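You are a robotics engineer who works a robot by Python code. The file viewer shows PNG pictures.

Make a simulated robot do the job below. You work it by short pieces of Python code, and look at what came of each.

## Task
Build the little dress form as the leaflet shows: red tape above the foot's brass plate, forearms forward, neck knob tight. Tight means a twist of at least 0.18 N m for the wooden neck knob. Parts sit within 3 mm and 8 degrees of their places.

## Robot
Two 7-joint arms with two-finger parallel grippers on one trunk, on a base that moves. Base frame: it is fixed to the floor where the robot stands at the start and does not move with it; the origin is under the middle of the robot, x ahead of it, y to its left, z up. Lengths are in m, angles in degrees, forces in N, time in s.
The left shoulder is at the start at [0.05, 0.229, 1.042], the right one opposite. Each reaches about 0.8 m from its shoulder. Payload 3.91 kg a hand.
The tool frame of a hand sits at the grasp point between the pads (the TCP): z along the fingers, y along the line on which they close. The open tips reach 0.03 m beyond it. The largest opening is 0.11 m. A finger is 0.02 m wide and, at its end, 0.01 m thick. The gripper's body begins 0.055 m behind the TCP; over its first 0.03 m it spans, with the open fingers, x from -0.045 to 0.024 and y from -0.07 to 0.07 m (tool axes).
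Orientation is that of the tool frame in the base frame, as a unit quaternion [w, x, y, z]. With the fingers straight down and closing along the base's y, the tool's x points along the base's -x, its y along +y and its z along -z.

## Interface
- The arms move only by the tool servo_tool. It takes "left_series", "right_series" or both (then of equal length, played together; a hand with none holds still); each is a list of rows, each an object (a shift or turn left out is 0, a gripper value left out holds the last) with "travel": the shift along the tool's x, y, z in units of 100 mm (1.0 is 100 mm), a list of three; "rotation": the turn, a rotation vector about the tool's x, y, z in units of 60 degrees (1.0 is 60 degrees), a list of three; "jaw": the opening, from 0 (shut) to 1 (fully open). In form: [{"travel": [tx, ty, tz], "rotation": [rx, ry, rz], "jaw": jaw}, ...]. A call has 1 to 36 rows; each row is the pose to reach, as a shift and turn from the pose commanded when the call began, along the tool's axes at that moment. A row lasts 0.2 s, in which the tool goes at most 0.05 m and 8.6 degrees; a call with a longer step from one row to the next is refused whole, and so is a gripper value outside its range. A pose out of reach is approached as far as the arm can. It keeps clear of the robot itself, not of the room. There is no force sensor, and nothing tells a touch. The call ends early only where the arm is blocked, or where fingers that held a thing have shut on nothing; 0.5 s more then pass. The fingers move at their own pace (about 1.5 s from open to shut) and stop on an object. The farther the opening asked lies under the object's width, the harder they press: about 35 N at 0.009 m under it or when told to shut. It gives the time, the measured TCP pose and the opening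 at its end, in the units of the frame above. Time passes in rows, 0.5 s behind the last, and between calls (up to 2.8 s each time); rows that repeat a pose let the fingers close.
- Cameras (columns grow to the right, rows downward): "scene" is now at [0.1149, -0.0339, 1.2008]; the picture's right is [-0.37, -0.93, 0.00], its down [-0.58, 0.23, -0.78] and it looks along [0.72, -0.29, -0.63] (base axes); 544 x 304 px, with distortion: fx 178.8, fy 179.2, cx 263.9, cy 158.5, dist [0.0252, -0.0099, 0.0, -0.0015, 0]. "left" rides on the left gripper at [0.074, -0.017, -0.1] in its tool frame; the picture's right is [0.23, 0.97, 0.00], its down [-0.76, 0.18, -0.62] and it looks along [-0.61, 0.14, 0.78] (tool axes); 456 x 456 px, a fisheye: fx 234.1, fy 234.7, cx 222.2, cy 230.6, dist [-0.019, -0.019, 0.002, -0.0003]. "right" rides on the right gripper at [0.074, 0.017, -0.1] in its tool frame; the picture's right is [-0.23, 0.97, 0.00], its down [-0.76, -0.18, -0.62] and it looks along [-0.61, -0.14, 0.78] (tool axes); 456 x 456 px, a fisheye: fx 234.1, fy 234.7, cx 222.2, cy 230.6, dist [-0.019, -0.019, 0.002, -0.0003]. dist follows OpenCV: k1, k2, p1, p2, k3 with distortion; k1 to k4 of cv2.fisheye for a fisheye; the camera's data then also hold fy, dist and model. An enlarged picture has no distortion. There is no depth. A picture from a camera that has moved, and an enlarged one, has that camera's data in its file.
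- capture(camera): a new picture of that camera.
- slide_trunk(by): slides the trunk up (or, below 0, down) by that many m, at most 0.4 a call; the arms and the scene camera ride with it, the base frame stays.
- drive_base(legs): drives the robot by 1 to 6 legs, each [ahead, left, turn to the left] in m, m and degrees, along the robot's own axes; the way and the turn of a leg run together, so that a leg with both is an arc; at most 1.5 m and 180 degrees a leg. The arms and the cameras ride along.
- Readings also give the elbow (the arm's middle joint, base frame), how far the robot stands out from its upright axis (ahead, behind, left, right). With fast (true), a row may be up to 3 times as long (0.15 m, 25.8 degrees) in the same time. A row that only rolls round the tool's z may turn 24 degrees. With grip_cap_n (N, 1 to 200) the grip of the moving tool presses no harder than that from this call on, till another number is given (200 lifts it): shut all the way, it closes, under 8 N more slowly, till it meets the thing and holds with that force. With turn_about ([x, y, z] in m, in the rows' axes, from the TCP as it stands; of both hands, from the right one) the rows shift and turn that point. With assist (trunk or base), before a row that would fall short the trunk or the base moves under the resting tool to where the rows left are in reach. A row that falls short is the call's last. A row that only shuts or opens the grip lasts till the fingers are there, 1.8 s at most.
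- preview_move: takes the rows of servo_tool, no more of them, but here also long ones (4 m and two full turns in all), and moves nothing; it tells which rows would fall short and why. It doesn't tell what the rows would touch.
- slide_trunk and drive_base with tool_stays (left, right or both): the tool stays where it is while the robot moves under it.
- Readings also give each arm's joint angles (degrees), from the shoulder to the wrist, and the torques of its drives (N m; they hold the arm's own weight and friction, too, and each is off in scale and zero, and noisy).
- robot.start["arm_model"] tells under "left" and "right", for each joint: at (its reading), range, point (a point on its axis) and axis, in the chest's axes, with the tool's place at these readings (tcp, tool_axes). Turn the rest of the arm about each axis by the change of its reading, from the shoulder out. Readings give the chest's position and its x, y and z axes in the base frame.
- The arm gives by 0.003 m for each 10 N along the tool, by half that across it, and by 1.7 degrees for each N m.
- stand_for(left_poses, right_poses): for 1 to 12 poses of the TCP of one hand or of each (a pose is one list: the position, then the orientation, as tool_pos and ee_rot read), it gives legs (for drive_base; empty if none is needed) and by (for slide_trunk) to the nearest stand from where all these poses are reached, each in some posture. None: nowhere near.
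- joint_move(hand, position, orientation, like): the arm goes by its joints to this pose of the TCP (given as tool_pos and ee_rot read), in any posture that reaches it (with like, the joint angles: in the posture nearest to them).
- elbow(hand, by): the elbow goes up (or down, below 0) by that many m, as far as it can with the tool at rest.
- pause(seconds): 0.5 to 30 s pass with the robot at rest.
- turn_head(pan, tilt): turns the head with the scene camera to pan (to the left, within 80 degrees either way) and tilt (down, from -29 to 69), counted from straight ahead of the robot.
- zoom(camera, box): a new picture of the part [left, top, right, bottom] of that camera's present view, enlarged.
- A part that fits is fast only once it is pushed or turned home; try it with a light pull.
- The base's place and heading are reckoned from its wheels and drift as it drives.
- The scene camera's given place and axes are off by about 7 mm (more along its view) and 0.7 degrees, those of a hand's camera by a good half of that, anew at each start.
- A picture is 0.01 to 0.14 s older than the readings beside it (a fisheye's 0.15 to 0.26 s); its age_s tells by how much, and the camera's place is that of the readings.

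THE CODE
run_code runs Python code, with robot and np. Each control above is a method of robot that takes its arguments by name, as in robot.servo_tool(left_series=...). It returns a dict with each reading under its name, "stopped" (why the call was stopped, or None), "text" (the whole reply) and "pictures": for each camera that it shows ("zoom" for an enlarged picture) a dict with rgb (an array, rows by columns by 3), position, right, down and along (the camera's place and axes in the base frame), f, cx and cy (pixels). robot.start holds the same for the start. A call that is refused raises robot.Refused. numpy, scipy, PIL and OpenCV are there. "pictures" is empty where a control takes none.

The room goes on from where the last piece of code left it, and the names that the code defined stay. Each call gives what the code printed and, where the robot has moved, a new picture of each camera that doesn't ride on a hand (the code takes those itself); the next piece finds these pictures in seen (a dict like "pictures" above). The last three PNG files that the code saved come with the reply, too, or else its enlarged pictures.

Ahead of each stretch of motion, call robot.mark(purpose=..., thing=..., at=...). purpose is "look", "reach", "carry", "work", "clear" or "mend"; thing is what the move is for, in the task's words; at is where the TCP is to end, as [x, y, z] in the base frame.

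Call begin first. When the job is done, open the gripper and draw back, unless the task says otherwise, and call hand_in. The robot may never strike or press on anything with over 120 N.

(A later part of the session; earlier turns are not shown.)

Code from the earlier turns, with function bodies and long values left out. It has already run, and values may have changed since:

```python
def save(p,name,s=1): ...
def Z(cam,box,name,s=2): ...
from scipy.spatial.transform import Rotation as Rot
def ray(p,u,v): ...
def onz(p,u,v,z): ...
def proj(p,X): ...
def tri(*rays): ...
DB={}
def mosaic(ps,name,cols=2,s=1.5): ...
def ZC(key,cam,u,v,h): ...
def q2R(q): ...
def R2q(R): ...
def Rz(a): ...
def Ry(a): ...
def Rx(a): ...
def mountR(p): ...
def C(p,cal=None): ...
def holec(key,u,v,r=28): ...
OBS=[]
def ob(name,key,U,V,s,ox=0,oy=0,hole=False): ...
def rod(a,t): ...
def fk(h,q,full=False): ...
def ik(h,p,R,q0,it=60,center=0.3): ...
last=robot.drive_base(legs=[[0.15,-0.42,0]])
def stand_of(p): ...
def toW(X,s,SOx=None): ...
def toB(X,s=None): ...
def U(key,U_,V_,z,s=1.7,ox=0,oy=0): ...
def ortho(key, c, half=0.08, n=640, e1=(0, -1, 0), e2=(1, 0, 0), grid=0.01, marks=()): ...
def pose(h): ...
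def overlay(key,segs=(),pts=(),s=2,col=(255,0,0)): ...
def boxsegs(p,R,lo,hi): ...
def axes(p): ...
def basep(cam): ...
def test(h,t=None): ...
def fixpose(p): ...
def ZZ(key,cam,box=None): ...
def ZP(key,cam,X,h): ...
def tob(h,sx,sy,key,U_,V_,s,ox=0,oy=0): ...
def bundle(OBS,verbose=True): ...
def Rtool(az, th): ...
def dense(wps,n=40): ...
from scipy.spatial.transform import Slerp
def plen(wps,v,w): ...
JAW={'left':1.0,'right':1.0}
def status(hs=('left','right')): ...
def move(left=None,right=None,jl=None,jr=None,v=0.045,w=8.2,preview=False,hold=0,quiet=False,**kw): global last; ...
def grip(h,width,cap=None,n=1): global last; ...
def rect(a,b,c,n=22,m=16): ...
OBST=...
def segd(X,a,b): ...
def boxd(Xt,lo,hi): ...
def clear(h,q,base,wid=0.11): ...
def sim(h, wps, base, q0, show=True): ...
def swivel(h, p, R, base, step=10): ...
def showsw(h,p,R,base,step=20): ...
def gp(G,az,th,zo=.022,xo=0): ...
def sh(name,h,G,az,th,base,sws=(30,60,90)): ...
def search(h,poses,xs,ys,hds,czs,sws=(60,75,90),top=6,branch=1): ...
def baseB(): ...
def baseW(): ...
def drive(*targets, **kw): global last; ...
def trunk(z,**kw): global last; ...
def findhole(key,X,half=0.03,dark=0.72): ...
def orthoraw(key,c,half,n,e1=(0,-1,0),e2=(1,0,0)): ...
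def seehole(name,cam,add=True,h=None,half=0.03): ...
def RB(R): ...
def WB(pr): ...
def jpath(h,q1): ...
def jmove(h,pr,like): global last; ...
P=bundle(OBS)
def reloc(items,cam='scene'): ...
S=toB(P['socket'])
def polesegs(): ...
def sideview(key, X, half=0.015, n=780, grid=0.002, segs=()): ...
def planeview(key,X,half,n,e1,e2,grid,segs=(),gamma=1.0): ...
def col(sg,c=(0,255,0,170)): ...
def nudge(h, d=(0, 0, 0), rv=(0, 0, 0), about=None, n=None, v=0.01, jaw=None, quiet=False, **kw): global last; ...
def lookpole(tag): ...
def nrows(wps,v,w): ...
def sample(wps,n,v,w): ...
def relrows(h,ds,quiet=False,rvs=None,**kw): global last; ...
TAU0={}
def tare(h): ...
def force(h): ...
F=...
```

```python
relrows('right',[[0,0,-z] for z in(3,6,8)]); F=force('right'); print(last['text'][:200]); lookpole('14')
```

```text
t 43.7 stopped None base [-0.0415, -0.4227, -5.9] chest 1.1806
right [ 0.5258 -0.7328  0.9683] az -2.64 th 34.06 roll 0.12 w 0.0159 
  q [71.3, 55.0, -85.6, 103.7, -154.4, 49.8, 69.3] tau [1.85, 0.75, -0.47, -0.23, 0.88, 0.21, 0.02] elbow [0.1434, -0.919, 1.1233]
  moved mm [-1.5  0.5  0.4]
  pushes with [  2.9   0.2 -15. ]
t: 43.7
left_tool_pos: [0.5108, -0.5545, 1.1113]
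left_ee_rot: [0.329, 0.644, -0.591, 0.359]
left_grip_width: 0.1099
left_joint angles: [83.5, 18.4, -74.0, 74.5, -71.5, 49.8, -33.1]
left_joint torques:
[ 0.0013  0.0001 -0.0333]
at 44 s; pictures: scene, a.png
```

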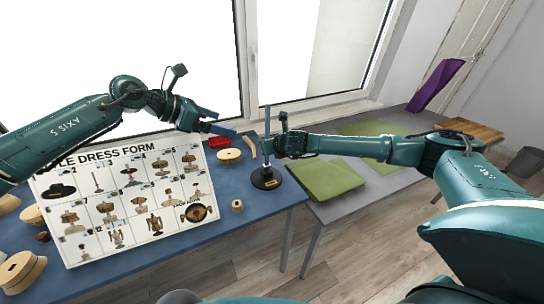

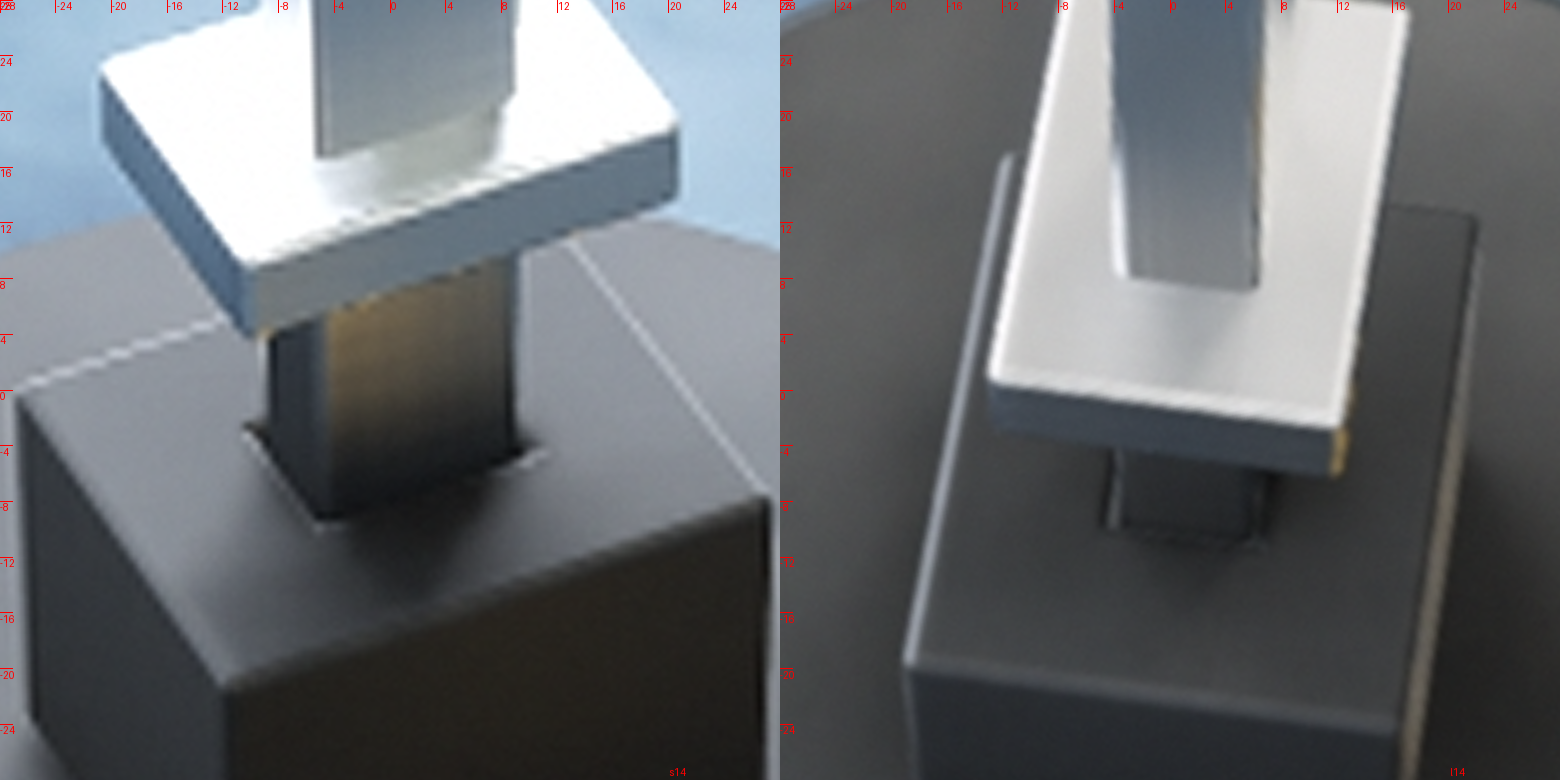

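```python
relrows('right',[[0,0,z] for z in(6,12,16,19)]); F=force('right'); lookpole('15')
```

```text
t 44.8 stopped None base [-0.0415, -0.4227, -5.9] chest 1.1797
right [ 0.5283 -0.7342  0.9743] az -2.61 th 34.94 roll -0.09 w 0.0159 
  q [74.3, 55.4, -87.6, 104.0, -151.8, 50.1, 68.9] tau [9.64, 2.06, 5.98, 1.21, -0.62, -0.5, -0.12] elbow [0.1396, -0.9167, 1.1275]
  moved mm [ 2.4 -1.4  6. ]
  pushes with [-1.5 -0.6  0.7]
[ 0.0011 -0.0005 -0.0275]
at 45 s; pictures: scene, a.png
```

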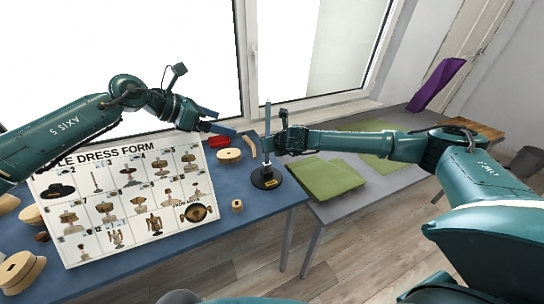

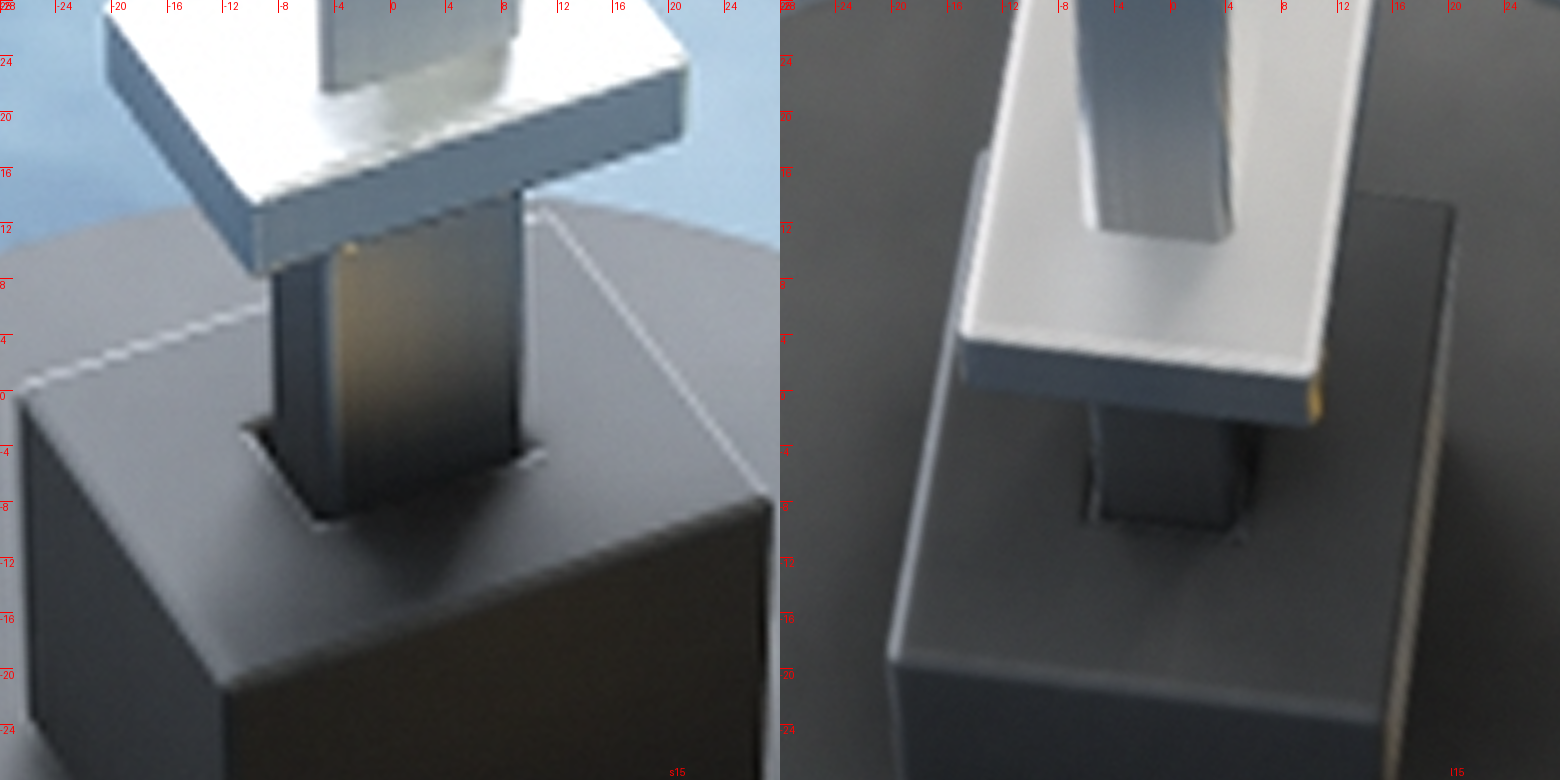

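```python
LT,RT,LB=[toB(P[k]) for k in('LTL','LTR','LBL')]; le1=(RT-LT)/np.linalg.norm(RT-LT); le2=LT-LB; le2-=le1*(le2@le1); le2/=np.linalg.norm(le2)
def leafpt(a,b): return LT+a*(RT-LT)+b*(LB-LT)
X=leafpt(.5,.335); ZP('lf3','scene',X,10); X2=leafpt(.5,.9); ZP('lf13','scene',X2,10); X3=leafpt(.31,.345); ZP('lf2','scene',X3,10); X4=leafpt(.12,.27); ZP('lf1','scene',X4,10)
mosaic([planeview('lf3',X,.025,780,le1,le2,.005),planeview('lf13',X2,.025,780,le1,le2,.005),planeview('lf2',X3,.025,780,le1,le2,.005),sideview('s14',S,.05,grid=.01)],'a.png',2,1)
```

```text
at 45 s; pictures: a.png
```

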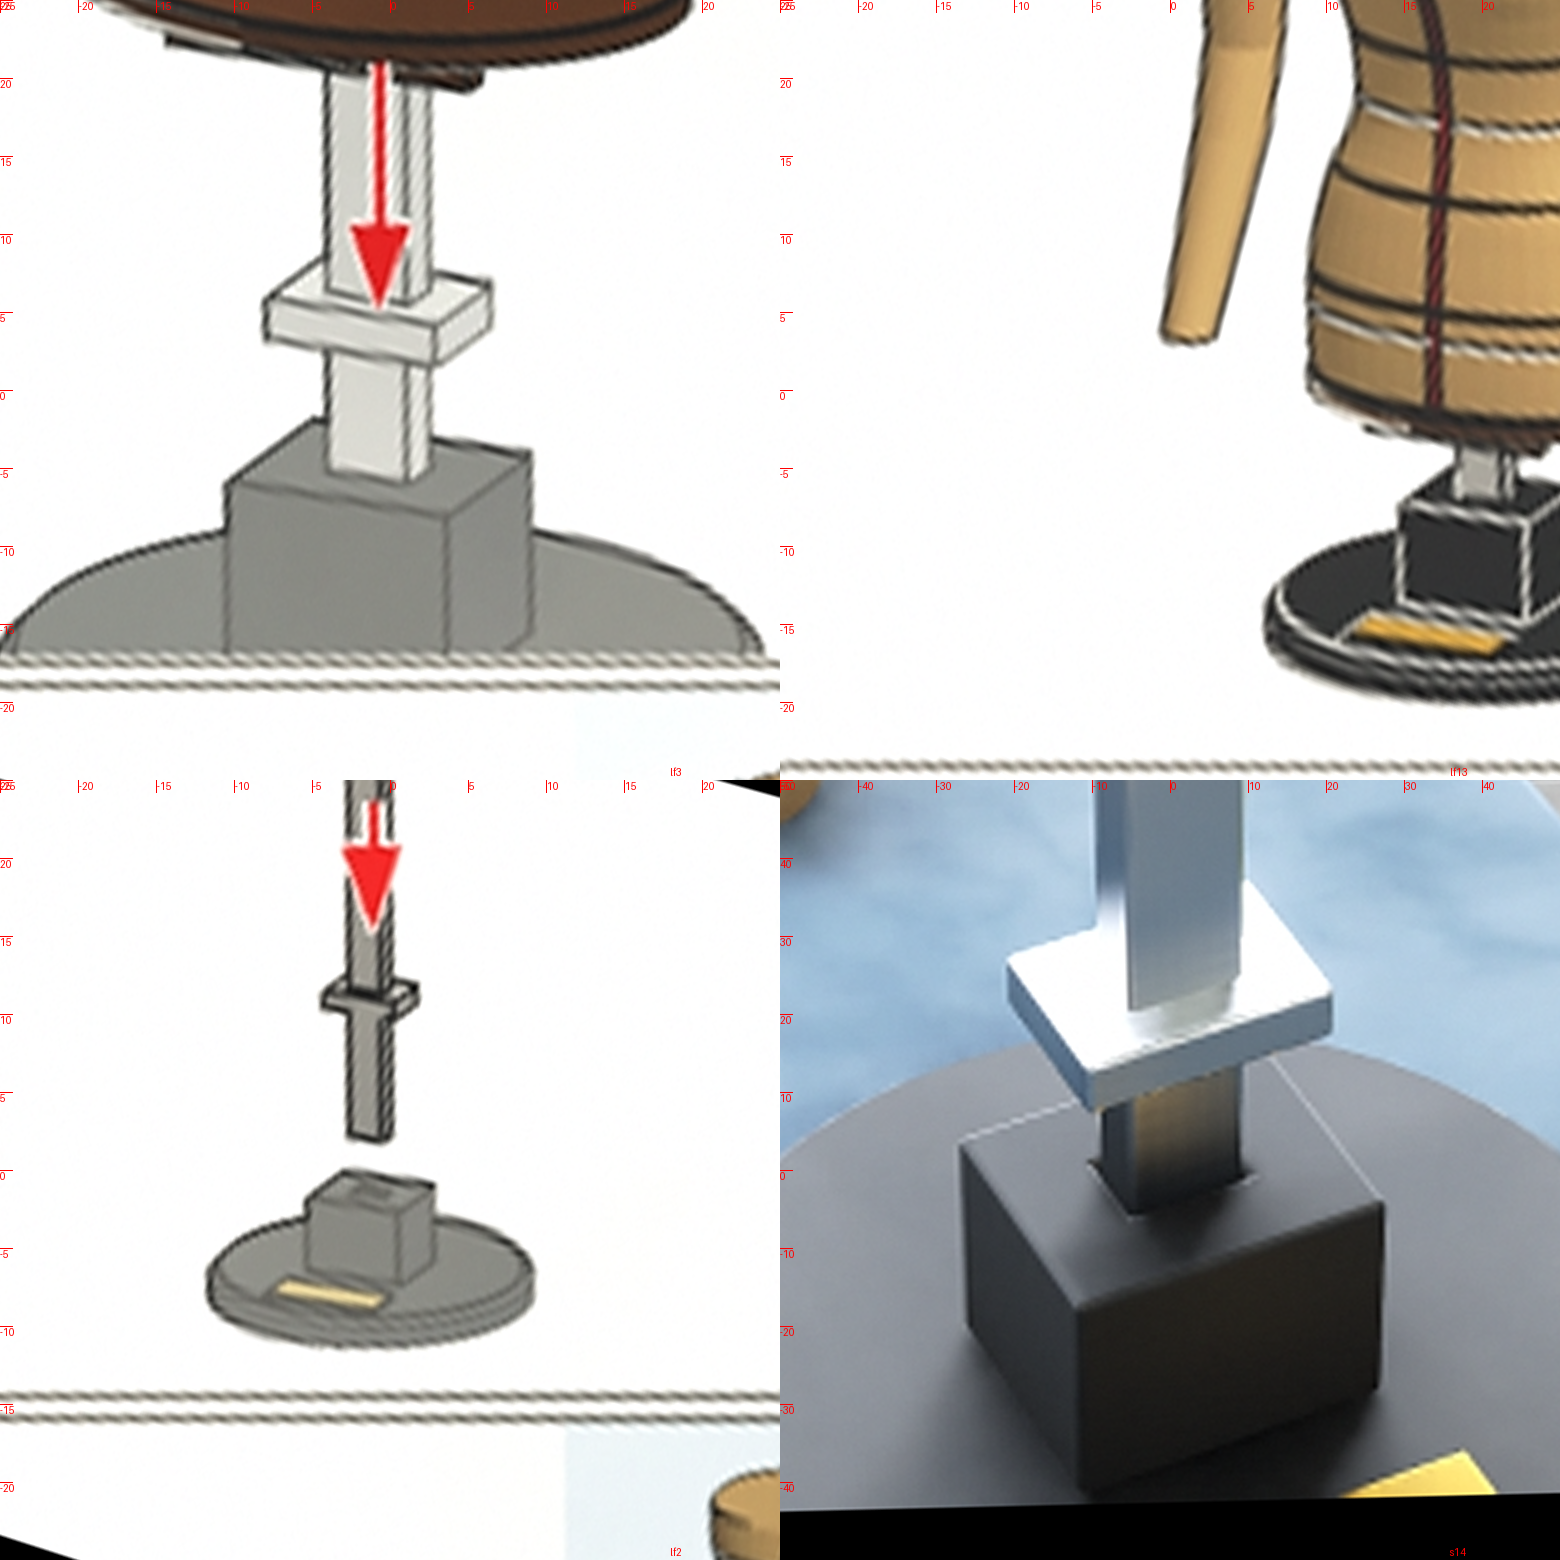

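```python
relrows('right',[[0,0,-z] for z in(5,11,18,24,29)],rvs=[[0,a,0] for a in(0,.2,.9,1.5,2.0)]); F=force('right'); lookpole('16')
mosaic([sideview('s14',S+[0,0,.005],.028,grid=.004),sideview('s16',S+[0,0,.005],.028,grid=.004)],'a.png',2,1)
```

```text
t 46.1 stopped None base [-0.0415, -0.4227, -5.9] chest 1.1801
right [ 0.5283 -0.7323  0.9676] az -2.37 th 34.37 roll 0.26 w 0.0159 
  q [72.6, 54.7, -87.0, 102.9, -153.6, 49.2, 69.1] tau [-3.33, 0.6, -5.73, -1.28, 2.37, 1.51, -0.1] elbow [0.1452, -0.9136, 1.1196]
  moved mm [ 0.   1.9 -6.7]
  pushes with [  1.3  -1.1 -25.4]
[ 0.0028  0.0003 -0.0341]
at 46 s; pictures: scene, a.png
```

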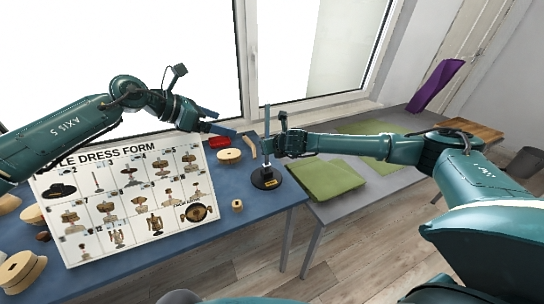

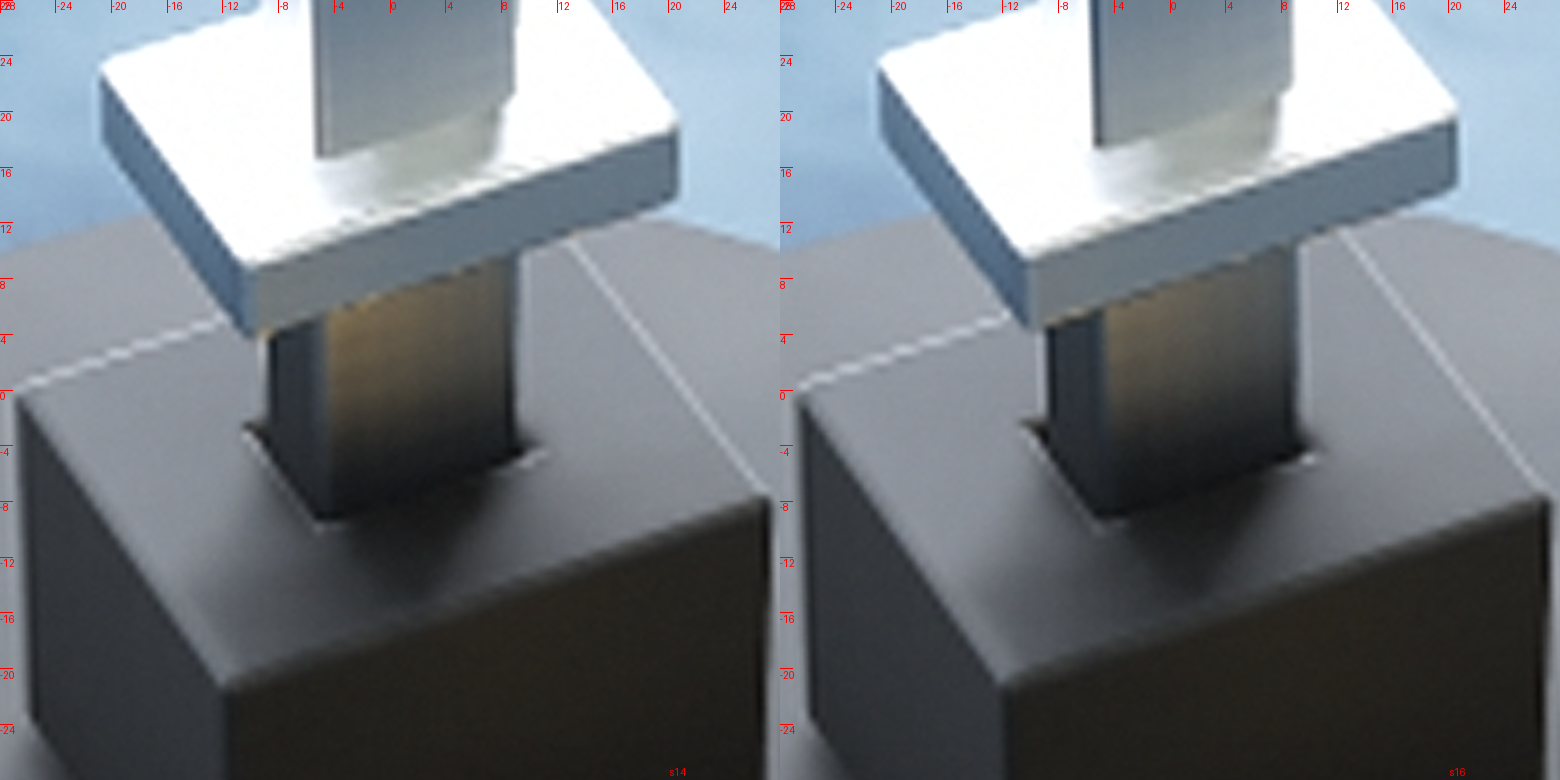

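```python
relrows('right',[[0,0,z] for z in(8,16,23,27)],rvs=[[0,-a,0] for a in(.7,1.4,2.0,2.0)]); F=force('right'); lookpole('17')
mosaic([sideview('s16',S+[0,0,.005],.028,grid=.004),sideview('s17',S+[0,0,.005],.028,grid=.004)],'a.png',2,1)
```

```text
t 47.2 stopped None base [-0.0415, -0.4227, -5.9] chest 1.1803
right [ 0.5295 -0.7341  0.9712] az -2.68 th 34.78 roll -0.11 w 0.0159 
  q [72.9, 55.1, -86.3, 103.6, -152.3, 50.0, 68.4] tau [9.49, 1.83, 5.78, 1.37, -0.49, -0.53, -0.13] elbow [0.1447, -0.9188, 1.1238]
  moved mm [ 1.2 -1.8  3.6]
  pushes with [-1.8 -0.2  0.4]
[ 0.0028 -0.0004 -0.0306]
at 47 s; pictures: scene, a.png
```

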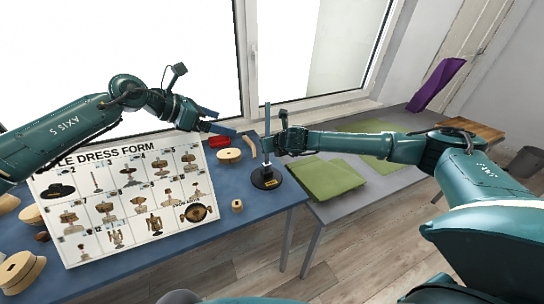

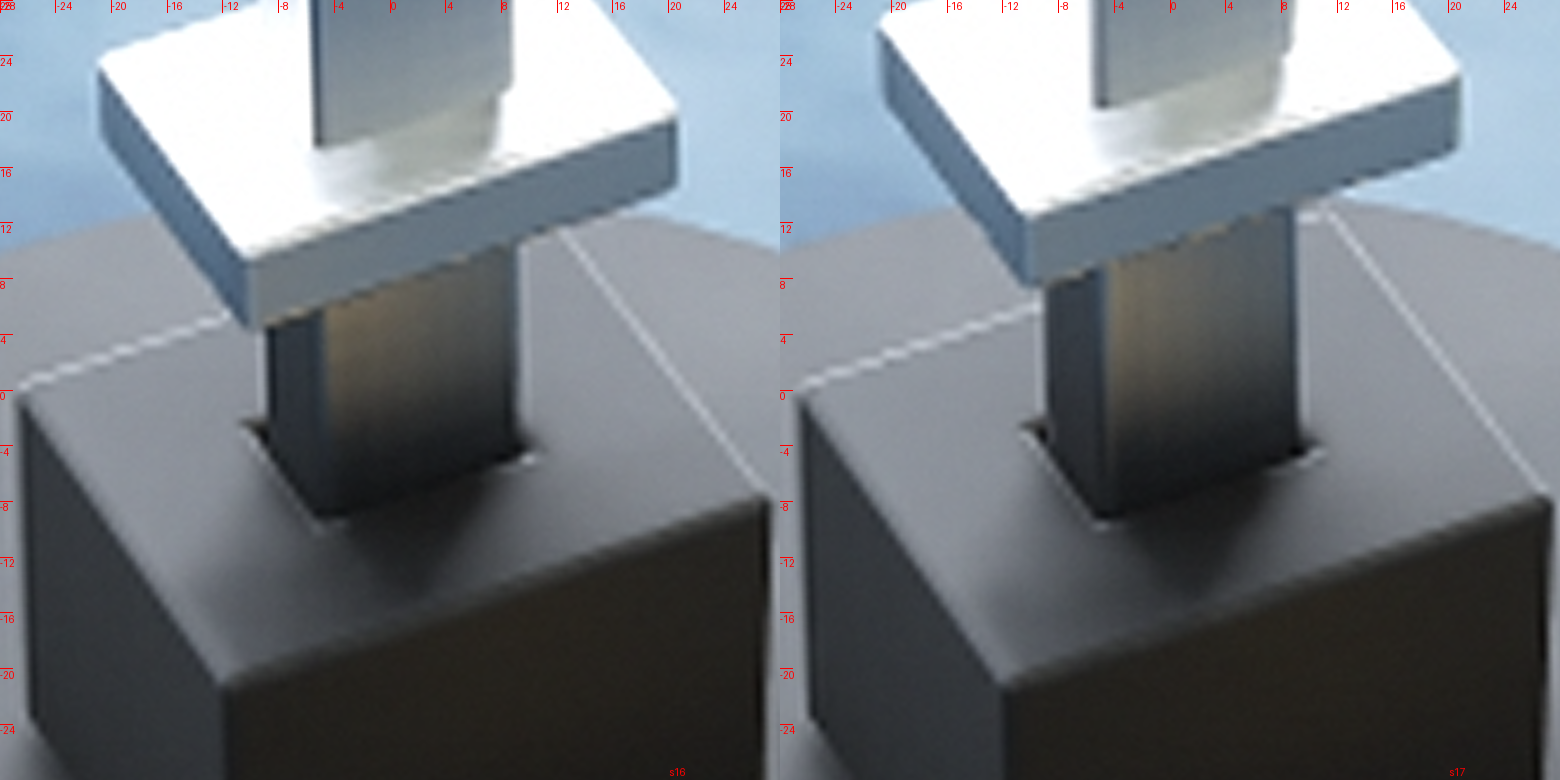

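```python
relrows('right',[[-.3,0,-2.5],[-.5,0,-5]],quiet=True); force('right')
def rel2B(p,az,th):
    b=baseB(); return Rz(b[2])@np.array(p)+b[[0,1,3]],Rtool(az+b[2],th)
def future(pr,base):
    # the pose now that becomes world pose pr once the base stands at base
    b=baseB(); Q=Rz(b[2]-base[2]); return Q@(pr[0]-np.array(base)[[0,1,3]])+b[[0,1,3]],Q@pr[1]
parkR=rel2B([.37,-.22,-.02],50,50)
robot.mark(purpose='clear',thing='pole',at=parkR[0].tolist())
grip('right',0.05)
OBST['pole']=np.array([[.552,-.736,z] for z in np.arange(.79,1.135,.01)])
for base in([.17,-.05,-25,1.12],[.15,-.02,-25,1.18],[.15,0,-35,1.18]):
    sh('plate','left',[.853,-.04,.79],-82.5,45,base)
bp=[.15,-.02,-25,1.18]
preL=gp([.80,.02,1.10],-82.5,45); print(future(preL,bp))
p,R=test('right')
sim('right',[(toW(p+[-.07,0,.04],3),R),(toW(parkR[0],3),parkR[1])],baseW(),last['right_joint angles'])
f=future(preL,bp); sim('left',[(toW(f[0],3),f[1])],baseW(),last['left_joint angles'])
```

```text
pushes with [-0.5 -0.3 -1.9]
t 48.9 stopped None base [-0.0415, -0.4227, -5.9] chest 1.1805
right [ 0.5287 -0.7342  0.9669] az -2.69 th 34.87 roll 0.31 w 0.0498 
  q [72.5, 54.9, -86.4, 103.4, -153.0, 50.0, 68.5] tau [8.53, 1.18, 4.95, 1.11, -0.47, -0.43, -0.04] elbow [0.1429, -0.9162, 1.1212]
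plate left [0.17, -0.05, -25, 1.12]
   30 [ 39.  29. -10.  58.  69. -78. 113.] m 37 clear 0.033 ('body', 'table')
   30 [  39.   29.  -10.   58. -111.   78.  -67.] m 37 clear 0.033 ('body', 'table')
   60 [ 47.  42. -40.  58.  95. -63. 115.] m 52 clear 0.033 ('body', 'table')
   60 [ 47.  42. -40.  58. -85.  63. -65.] m 52 clear 0.033 ('body', 'table')
   90 [ 64.  49. -79.  58. 124. -49. 109.] m 40 clear 0.033 ('body', 'table')
   90 [ 64.  49. -79.  58. -56.  49. -71.] m 56 clear 0.033 ('body', 'table')
plate left [0.15, -0.02, -25, 1.18]
   30 [ 48.  23. -16.  34.  72. -68. 100.] m 32 clear 0.033 ('body', 'table')
   30 [  48.   23.  -16.   34. -108.   68.  -80.] m 32 clear 0.033 ('body', 'table')
   60 [ 53.  30. -47.  34. 101. -59. 100.] m 32 clear 0.033 ('body', 'table')
   60 [ 53.  30. -47.  34. -79.  59. -80.] m 32 clear 0.033 ('body', 'table')
   90 [ 62.  34. -81.  34. 132. -52.  96.] m 32 clear 0.033 ('body', 'table')
   90 [ 62.  34. -81.  34. -48.  52. -84.] m 32 clear 0.033 ('body', 'table')
plate left [0.15, 0, -35, 1.18]
   30 [ 33.  31.  -3.  51.  69. -71. 108.] m 44 clear 0.033 ('body', 'table')
   30 [  33.   31.   -3.   51. -111.   71.  -72.] m 44 clear 0.033 ('body', 'table')
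   60 [ 38.  43. -33.  51.  96. -58. 109.] m 49 clear 0.033 ('body', 'table')
   60 [ 38.  43. -33.  51. -84.  58. -71.] m 49 clear 0.033 ('body', 'table')
   90 [ 53.  51. -71.  51. 126. -45. 103.] m 38 clear 0.033 ('body', 'table')
   90 [ 53.  51. -71.  51. -54.  45. -77.] m 49 clear 0.033 ('body', 'table')
(array([ 0.5504, -0.1594,  1.1161]), array([[ 0.3166, -0.8942,  0.3166],
       [-0.6323, -0.4478, -0.6323],
       [ 0.7071,  0.    , -0.7071]]))
right err 0.0000 margin 11 clear 0.065 ('cam', 'pole', 0) end 0.226 ('body', 'pole') q [ 94.  81. -65. 132. -73.  71.   6.] elbow [ 0.027  -0.971   1.1937]
left err 0.0000 margin 44 clear 0.061 ('body', 'leaf', 0) end 0.097 ('body', 'leaf') q [ 85.  63. -70.  80. -65.  71. -43.] elbow [0.2137 0.0443 1.174 ]
at 49 s; pictures: scene
```

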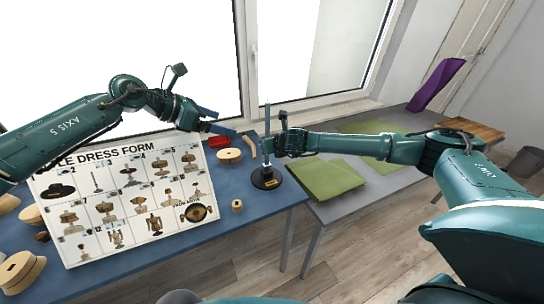

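```python
PT=S+[0,0,.29]
ZP('s18t','scene',PT,12); ZP('l18t','left',PT,25); ZP('s18b','scene',S,12)
bp=[.15,-.01,-32,1.18]
preL=gp([.82,.0,1.12],-82.5,45); f=future(preL,bp)
p,R=test('right')
robot.mark(purpose='reach',thing='brown base plate',at=preL[0].tolist())
if move(right=[(p+[-.07,0,.04],R),parkR],left=[f],v=0.04):
    ZP('r19t','right',PT,25); ZP('s19t','scene',PT,12)
    drive(bp[:3]); status()
    mosaic([ZZ('l20','left'),ZZ('r20','right'),DB['l18t'],DB['r19t']],'a.png',2,1.7)
```

```text
t 52.1 stopped None base [-0.0415, -0.4227, -5.9] chest 1.1801
left [ 0.5432 -0.1049  1.1388] az -56.34 th 45.04 roll 0.17 w 0.1099 
  q [88.8, 68.1, -70.7, 79.2, -65.4, 72.8, -40.0] tau [7.4, 0.59, 7.19, -0.6, -0.06, -0.73, 0.09] elbow [0.1897, 0.0649, 1.1811]
right [ 0.3007 -0.6812  1.1607] az 44.22 th 49.63 roll -0.09 w 0.0498 
  q [100.6, 81.6, -71.7, 132.0, -71.8, 69.7, 4.6] tau [3.72, -1.23, 3.56, -2.15, -0.05, -0.95, -0.02] elbow [0.0157, -0.9639, 1.1992]
[[  0.046   0.463 -26.557]] None -> [  0.1507  -0.0082 -32.3426   1.1791]
t 56.6 stopped None base [0.15, 0.0002, -32.8] chest 1.1791
left [0.8175 0.0101 1.1391] az -83.40 th 45.07 roll 0.19 w 0.1099 
  q [88.8, 68.0, -70.7, 79.1, -65.4, 72.7, -40.0] tau [6.88, 1.04, 7.44, -0.8, 0.0, -0.71, 0.1] elbow [0.5828, 0.3263, 1.1813]
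right [ 0.3388 -0.3911  1.1604] az 16.87 th 49.68 roll -0.09 w 0.0498 
  q [100.5, 81.6, -71.7, 132.0, -71.9, 69.6, 4.6] tau [4.17, -1.74, 3.52, -2.49, -0.03, -0.83, -0.1] elbow [-0.0452, -0.5105, 1.1984]
at 57 s; pictures: scene, a.png
```

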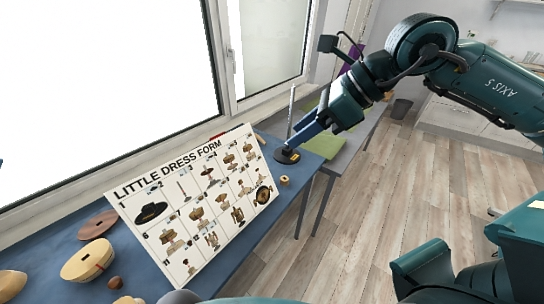

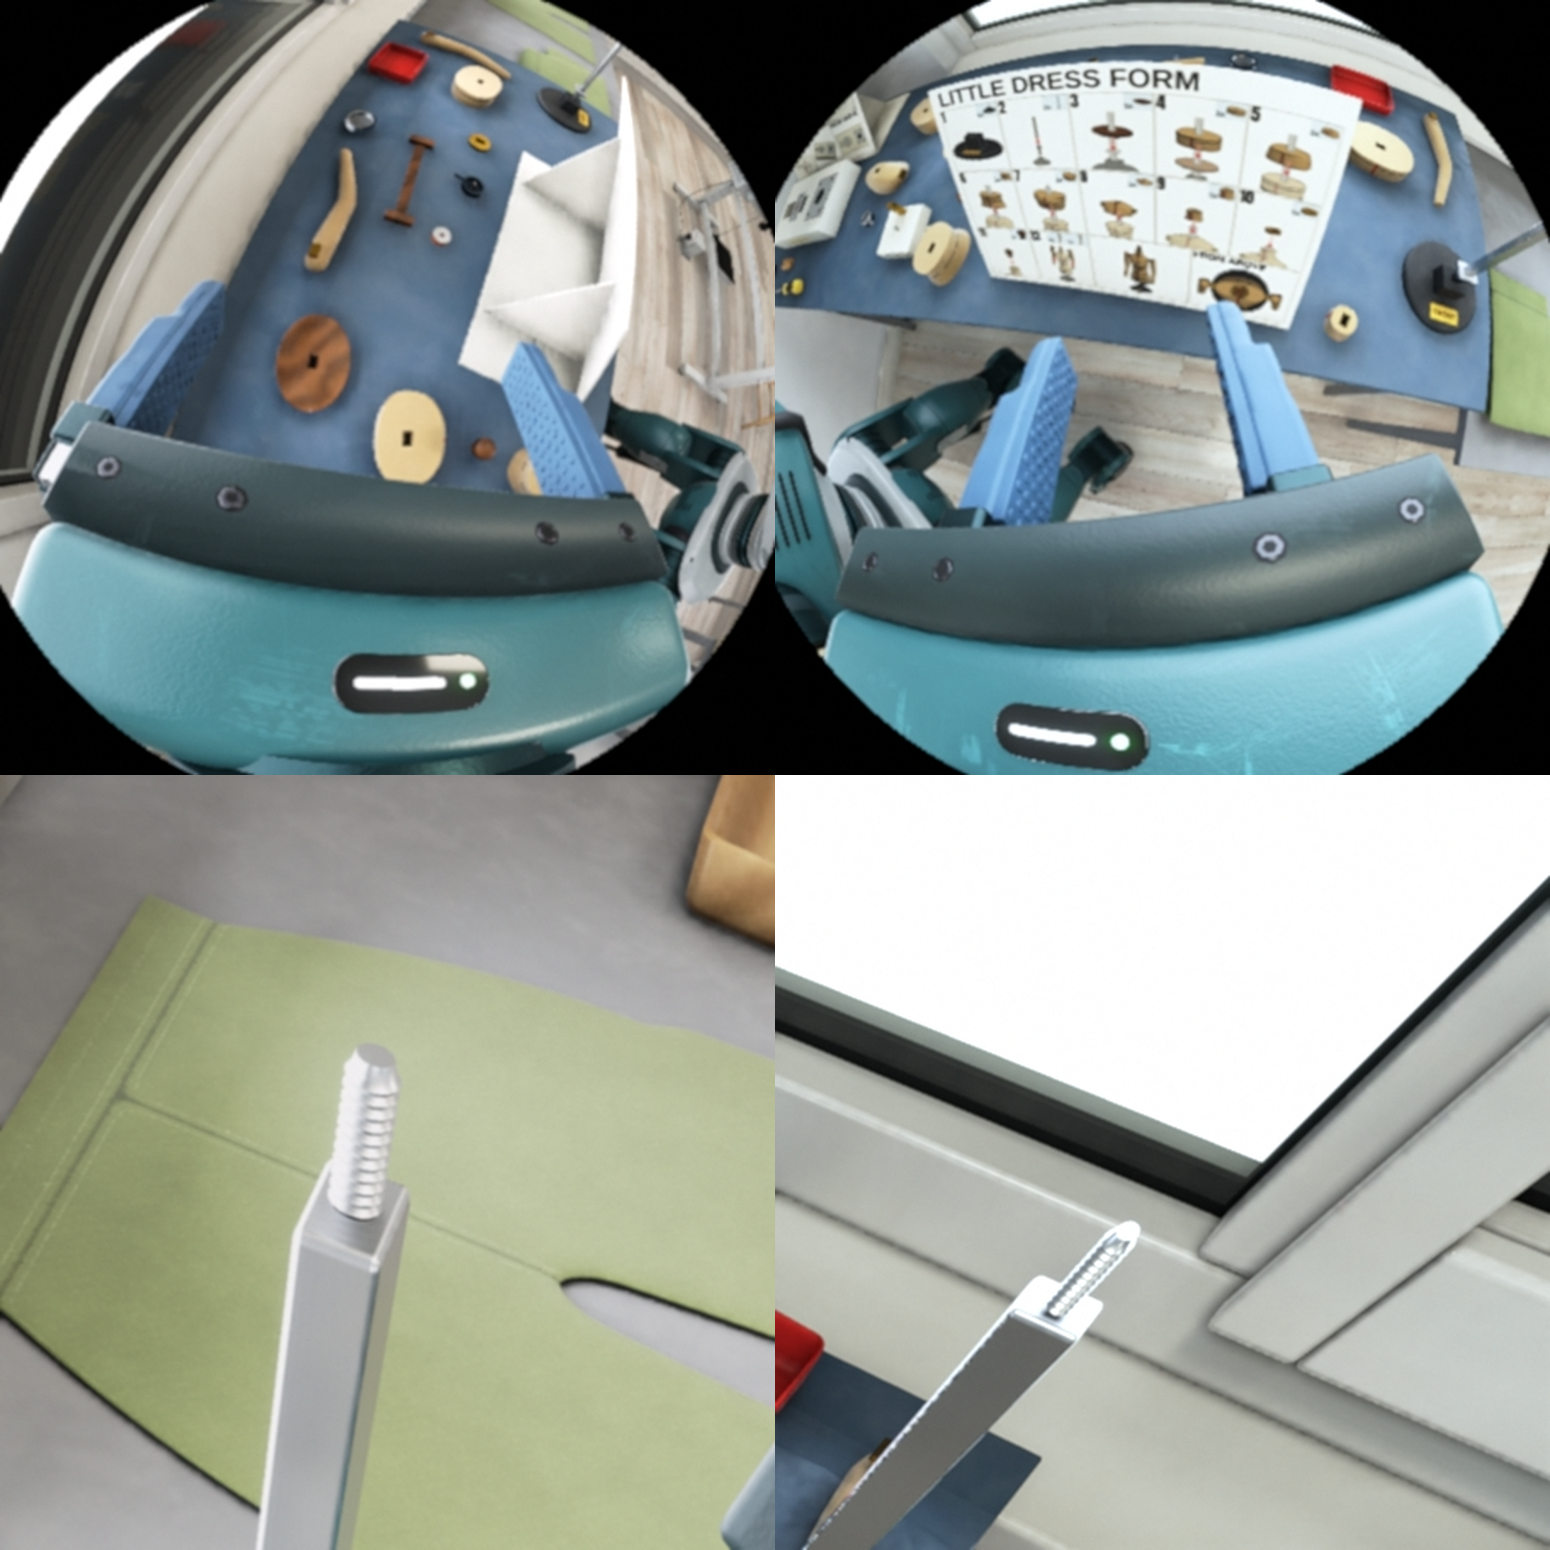

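```python
reloc(['plate','bust','hip','cap'],'left'); seehole('plate','scene'); seehole('bust','scene'); seehole('neck','scene'); seehole('hip','right'); seehole('neck','right'); seehole('waist','right')
ob('stud','l18t',375,1055,1.7,0,775); ob('stud','r19t',1130,1226,1.7,775,775)
ob('ptop','l18t',355,1212,1.7,0,775); ob('ptop','r19t',1057,1309,1.7,775,775)
P=bundle(OBS)
for n in('plate','bust','stud','ptop','socket','hip','uhip','waist','shoulder','neck','cap'): print(n,P[n])
ZP('l20_armA','left',toB([.88,-.19,.8]),25); ZP('l20_armA2','left',toB([.88,-.27,.8]),50); ZP('l20_knob','left',toB([.63,0,.8]),25); ZP('s20_knob','scene',toB([.63,0,.8]),14)
mosaic([DB[k] for k in('l20_armA','l20_armA2','l20_knob','s20_knob')],'a.png',2,1.45)
```

```text
l_plate_20 [ 0.8508 -0.0483  0.793 ] d [-0.0017 -0.008 ] az 96.9 [11.1 17.1]
l_bust_21 [0.7265 0.0094 0.829 ] d [-0.0005 -0.007 ] az 99.5 [10.2 17. ]
l_hip_22 [ 0.741  -0.6384  0.8136] d [-0.0052 -0.004 ] az 75.7 [10.3 15.9]
l_cap_23 [ 0.7137 -0.489   0.7883] d [-0.0038 -0.0057] az 173.2 [10.9 17. ]
stand [ 0.0011 -0.0052  0.0148] [  0.1516  -0.0061 -31.9544   1.1791]
s_plate_24 [ 0.8515 -0.0486  0.793 ] d [ 0.0001 -0.0015] az 96.9 [11.1 17.1]
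s_bust_25 [0.7266 0.0095 0.829 ] d [ 0.0004 -0.001 ] az 101.9 [10.9 17. ]
s_neck_26 [ 0.4562 -0.5713  0.8051] d [-0.0006 -0.0001] az 159.6 [10.6 16.6]
r_hip_27 [ 0.7399 -0.6404  0.8136] d [-0.0012  0.    ] az 74.7 [10.5 16.2]
r_neck_28 [ 0.4565 -0.5706  0.8051] d [-0.0003  0.0007] az 159.4 [10.5 16.5]
r_waist_29 [0.5213 0.014  0.8271] d [ 0.0019 -0.0011] az 157.7 [10.7 16.7]
scene [-0.004  -0.0007 -0.0032 -0.0041  0.0035 -0.0058] [0.0006 0.0004 0.0006 0.0007 0.0007 0.0007]
left [-0.0027  0.0012  0.0039 -0.0084  0.0001  0.0019] [0.0003 0.0002 0.0007 0.0006 0.0007 0.001 ]
right [-0.0042  0.0034  0.0111 -0.0075  0.002  -0.0031] [0.0003 0.0002 0.0006 0.0006 0.0007 0.0009]
rms 0.775946584165482 [(('F2', 's0_foot'), 3.5), (('neck', 'r2_b'), 3.6), (('hookA', 'r2_a'), 2.6), (('pBa', 'r2_a'), 2.5), (('hookA', 'r4_c'), 2.6)] tip [-0.0002  0.0002 -0.0002]
stand 4 [ 0.     -0.0058  0.0171] noise 1.5621132623152418
plate [ 0.852  -0.0398  0.7937]
bust [0.7265 0.016  0.8296]
stud [ 0.5547 -0.7355  1.1277]
ptop [ 0.5542 -0.736   1.1147]
socket [ 0.5515 -0.7352  0.8255]
hip [ 0.7513 -0.6342  0.8134]
uhip [0.854  0.1942 0.8155]
waist [0.5201 0.0176 0.8274]
shoulder [0.7085 0.2556 0.8274]
neck [ 0.4659 -0.5691  0.8053]
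cap [ 0.7214 -0.4834  0.7885]
at 57 s; pictures: a.png
```

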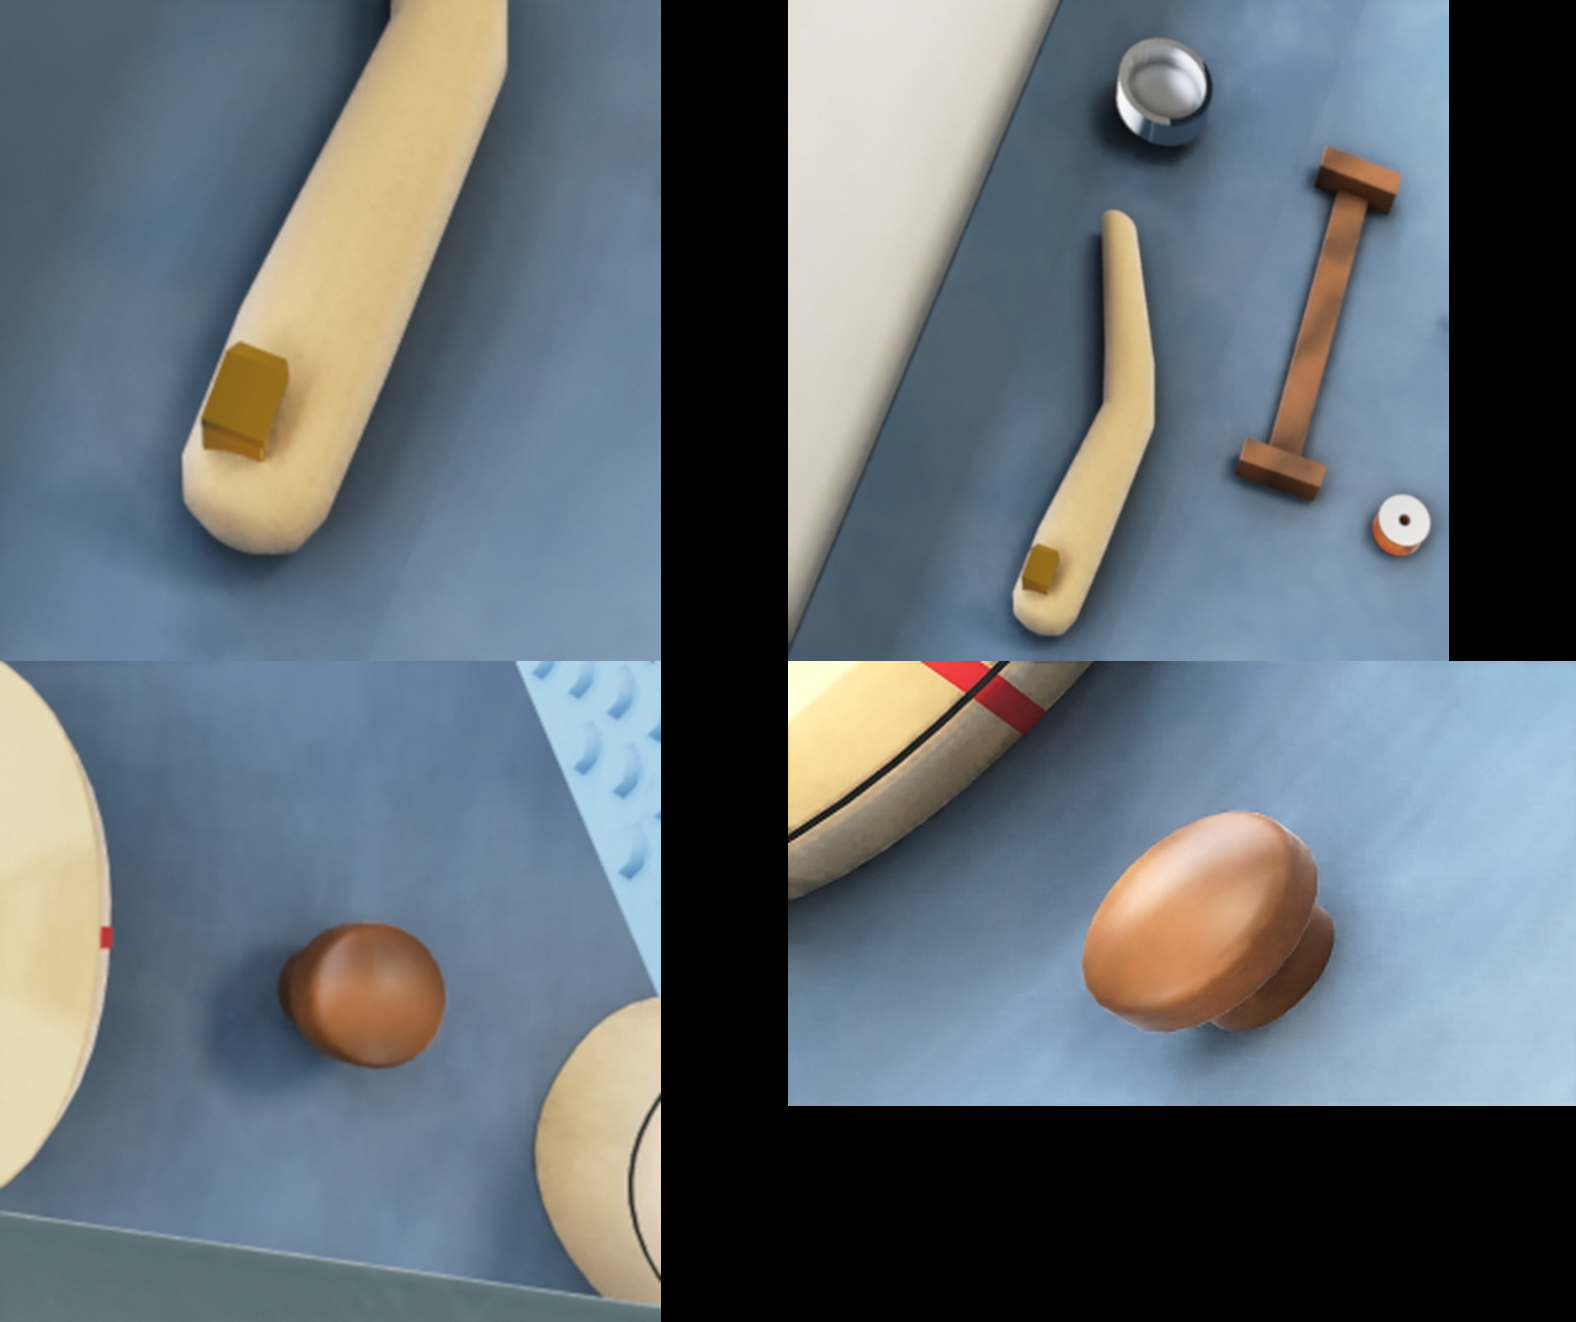

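```python
def R_(key,U_,V_,s=1.7,ox=0,oy=0): return ray(C(key),(U_-ox+.5)/s-.5,(V_-oy+.5)/s-.5)
print(tri(R_('s0_uhip',331,792,1.5,0,460),R_('s1_uhip',1167,308,1.5,816),R_('l1_d',1129,451,1.7,775)))
print(tri(R_('s2_hip',1138,412,1.5,816),R_('r2_hip',1310,950,1.7,775,775),R_('l2_hip',621,1122,1.7,0,775)))
def cornergrasp(Cn,az,th): R=Rtool(az,th); return np.array(Cn)-R@[-.01,0,.03],R
X=toB(P['plate']); azp=96.9-180
Tg,Rg=cornergrasp([X[0],X[1],0.7835],azp,45)
sim('left',[(toW(Tg+[0,0,.05],4),Rg),(toW(Tg,4),Rg)],baseW(),last['left_joint angles'])
robot.mark(purpose='reach',thing='brown base plate',at=Tg.tolist())
move(left=[(Tg+[0,0,.045],Rg)],jl=0.106,v=0.04)
k,f=seehole('plate','left',h=45)
mosaic([ZZ('l21','left'),DB[k]],'a.png',2,1.7)
```

```text
(array([0.8216, 0.2168, 0.7803]), [np.float64(0.00019626133273992522), np.float64(0.0002702758705509389), np.float64(7.780040805894005e-05)])
(array([ 0.7086, -0.6209,  0.7802]), [np.float64(0.0004420937851806416), np.float64(0.0004956373323471225), np.float64(5.577332552818598e-05)])
left err 0.0000 margin 45 clear 0.039 ('body', 'table', 10) end 0.039 ('body', 'table') q [ 55.  46. -69.  49. -57.  49. -76.] elbow [0.5865 0.2407 1.0532]
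t 58.8 stopped None base [0.1498, 0.0001, -32.8] chest 1.1792
left [ 0.8488 -0.0351  0.8565] az -83.23 th 45.18 roll -0.13 w 0.107 
  q [59.9, 51.5, -74.1, 57.3, -58.2, 47.4, -68.2] tau [8.06, 6.83, 6.03, 0.06, -0.04, -0.42, 0.09] elbow [0.5943, 0.2551, 1.0819]
l_plate_30 [ 0.8501 -0.0487  0.7937] d [-0.0012 -0.0002] az 97.1 [11. 17.]
at 59 s; pictures: scene, a.png
```

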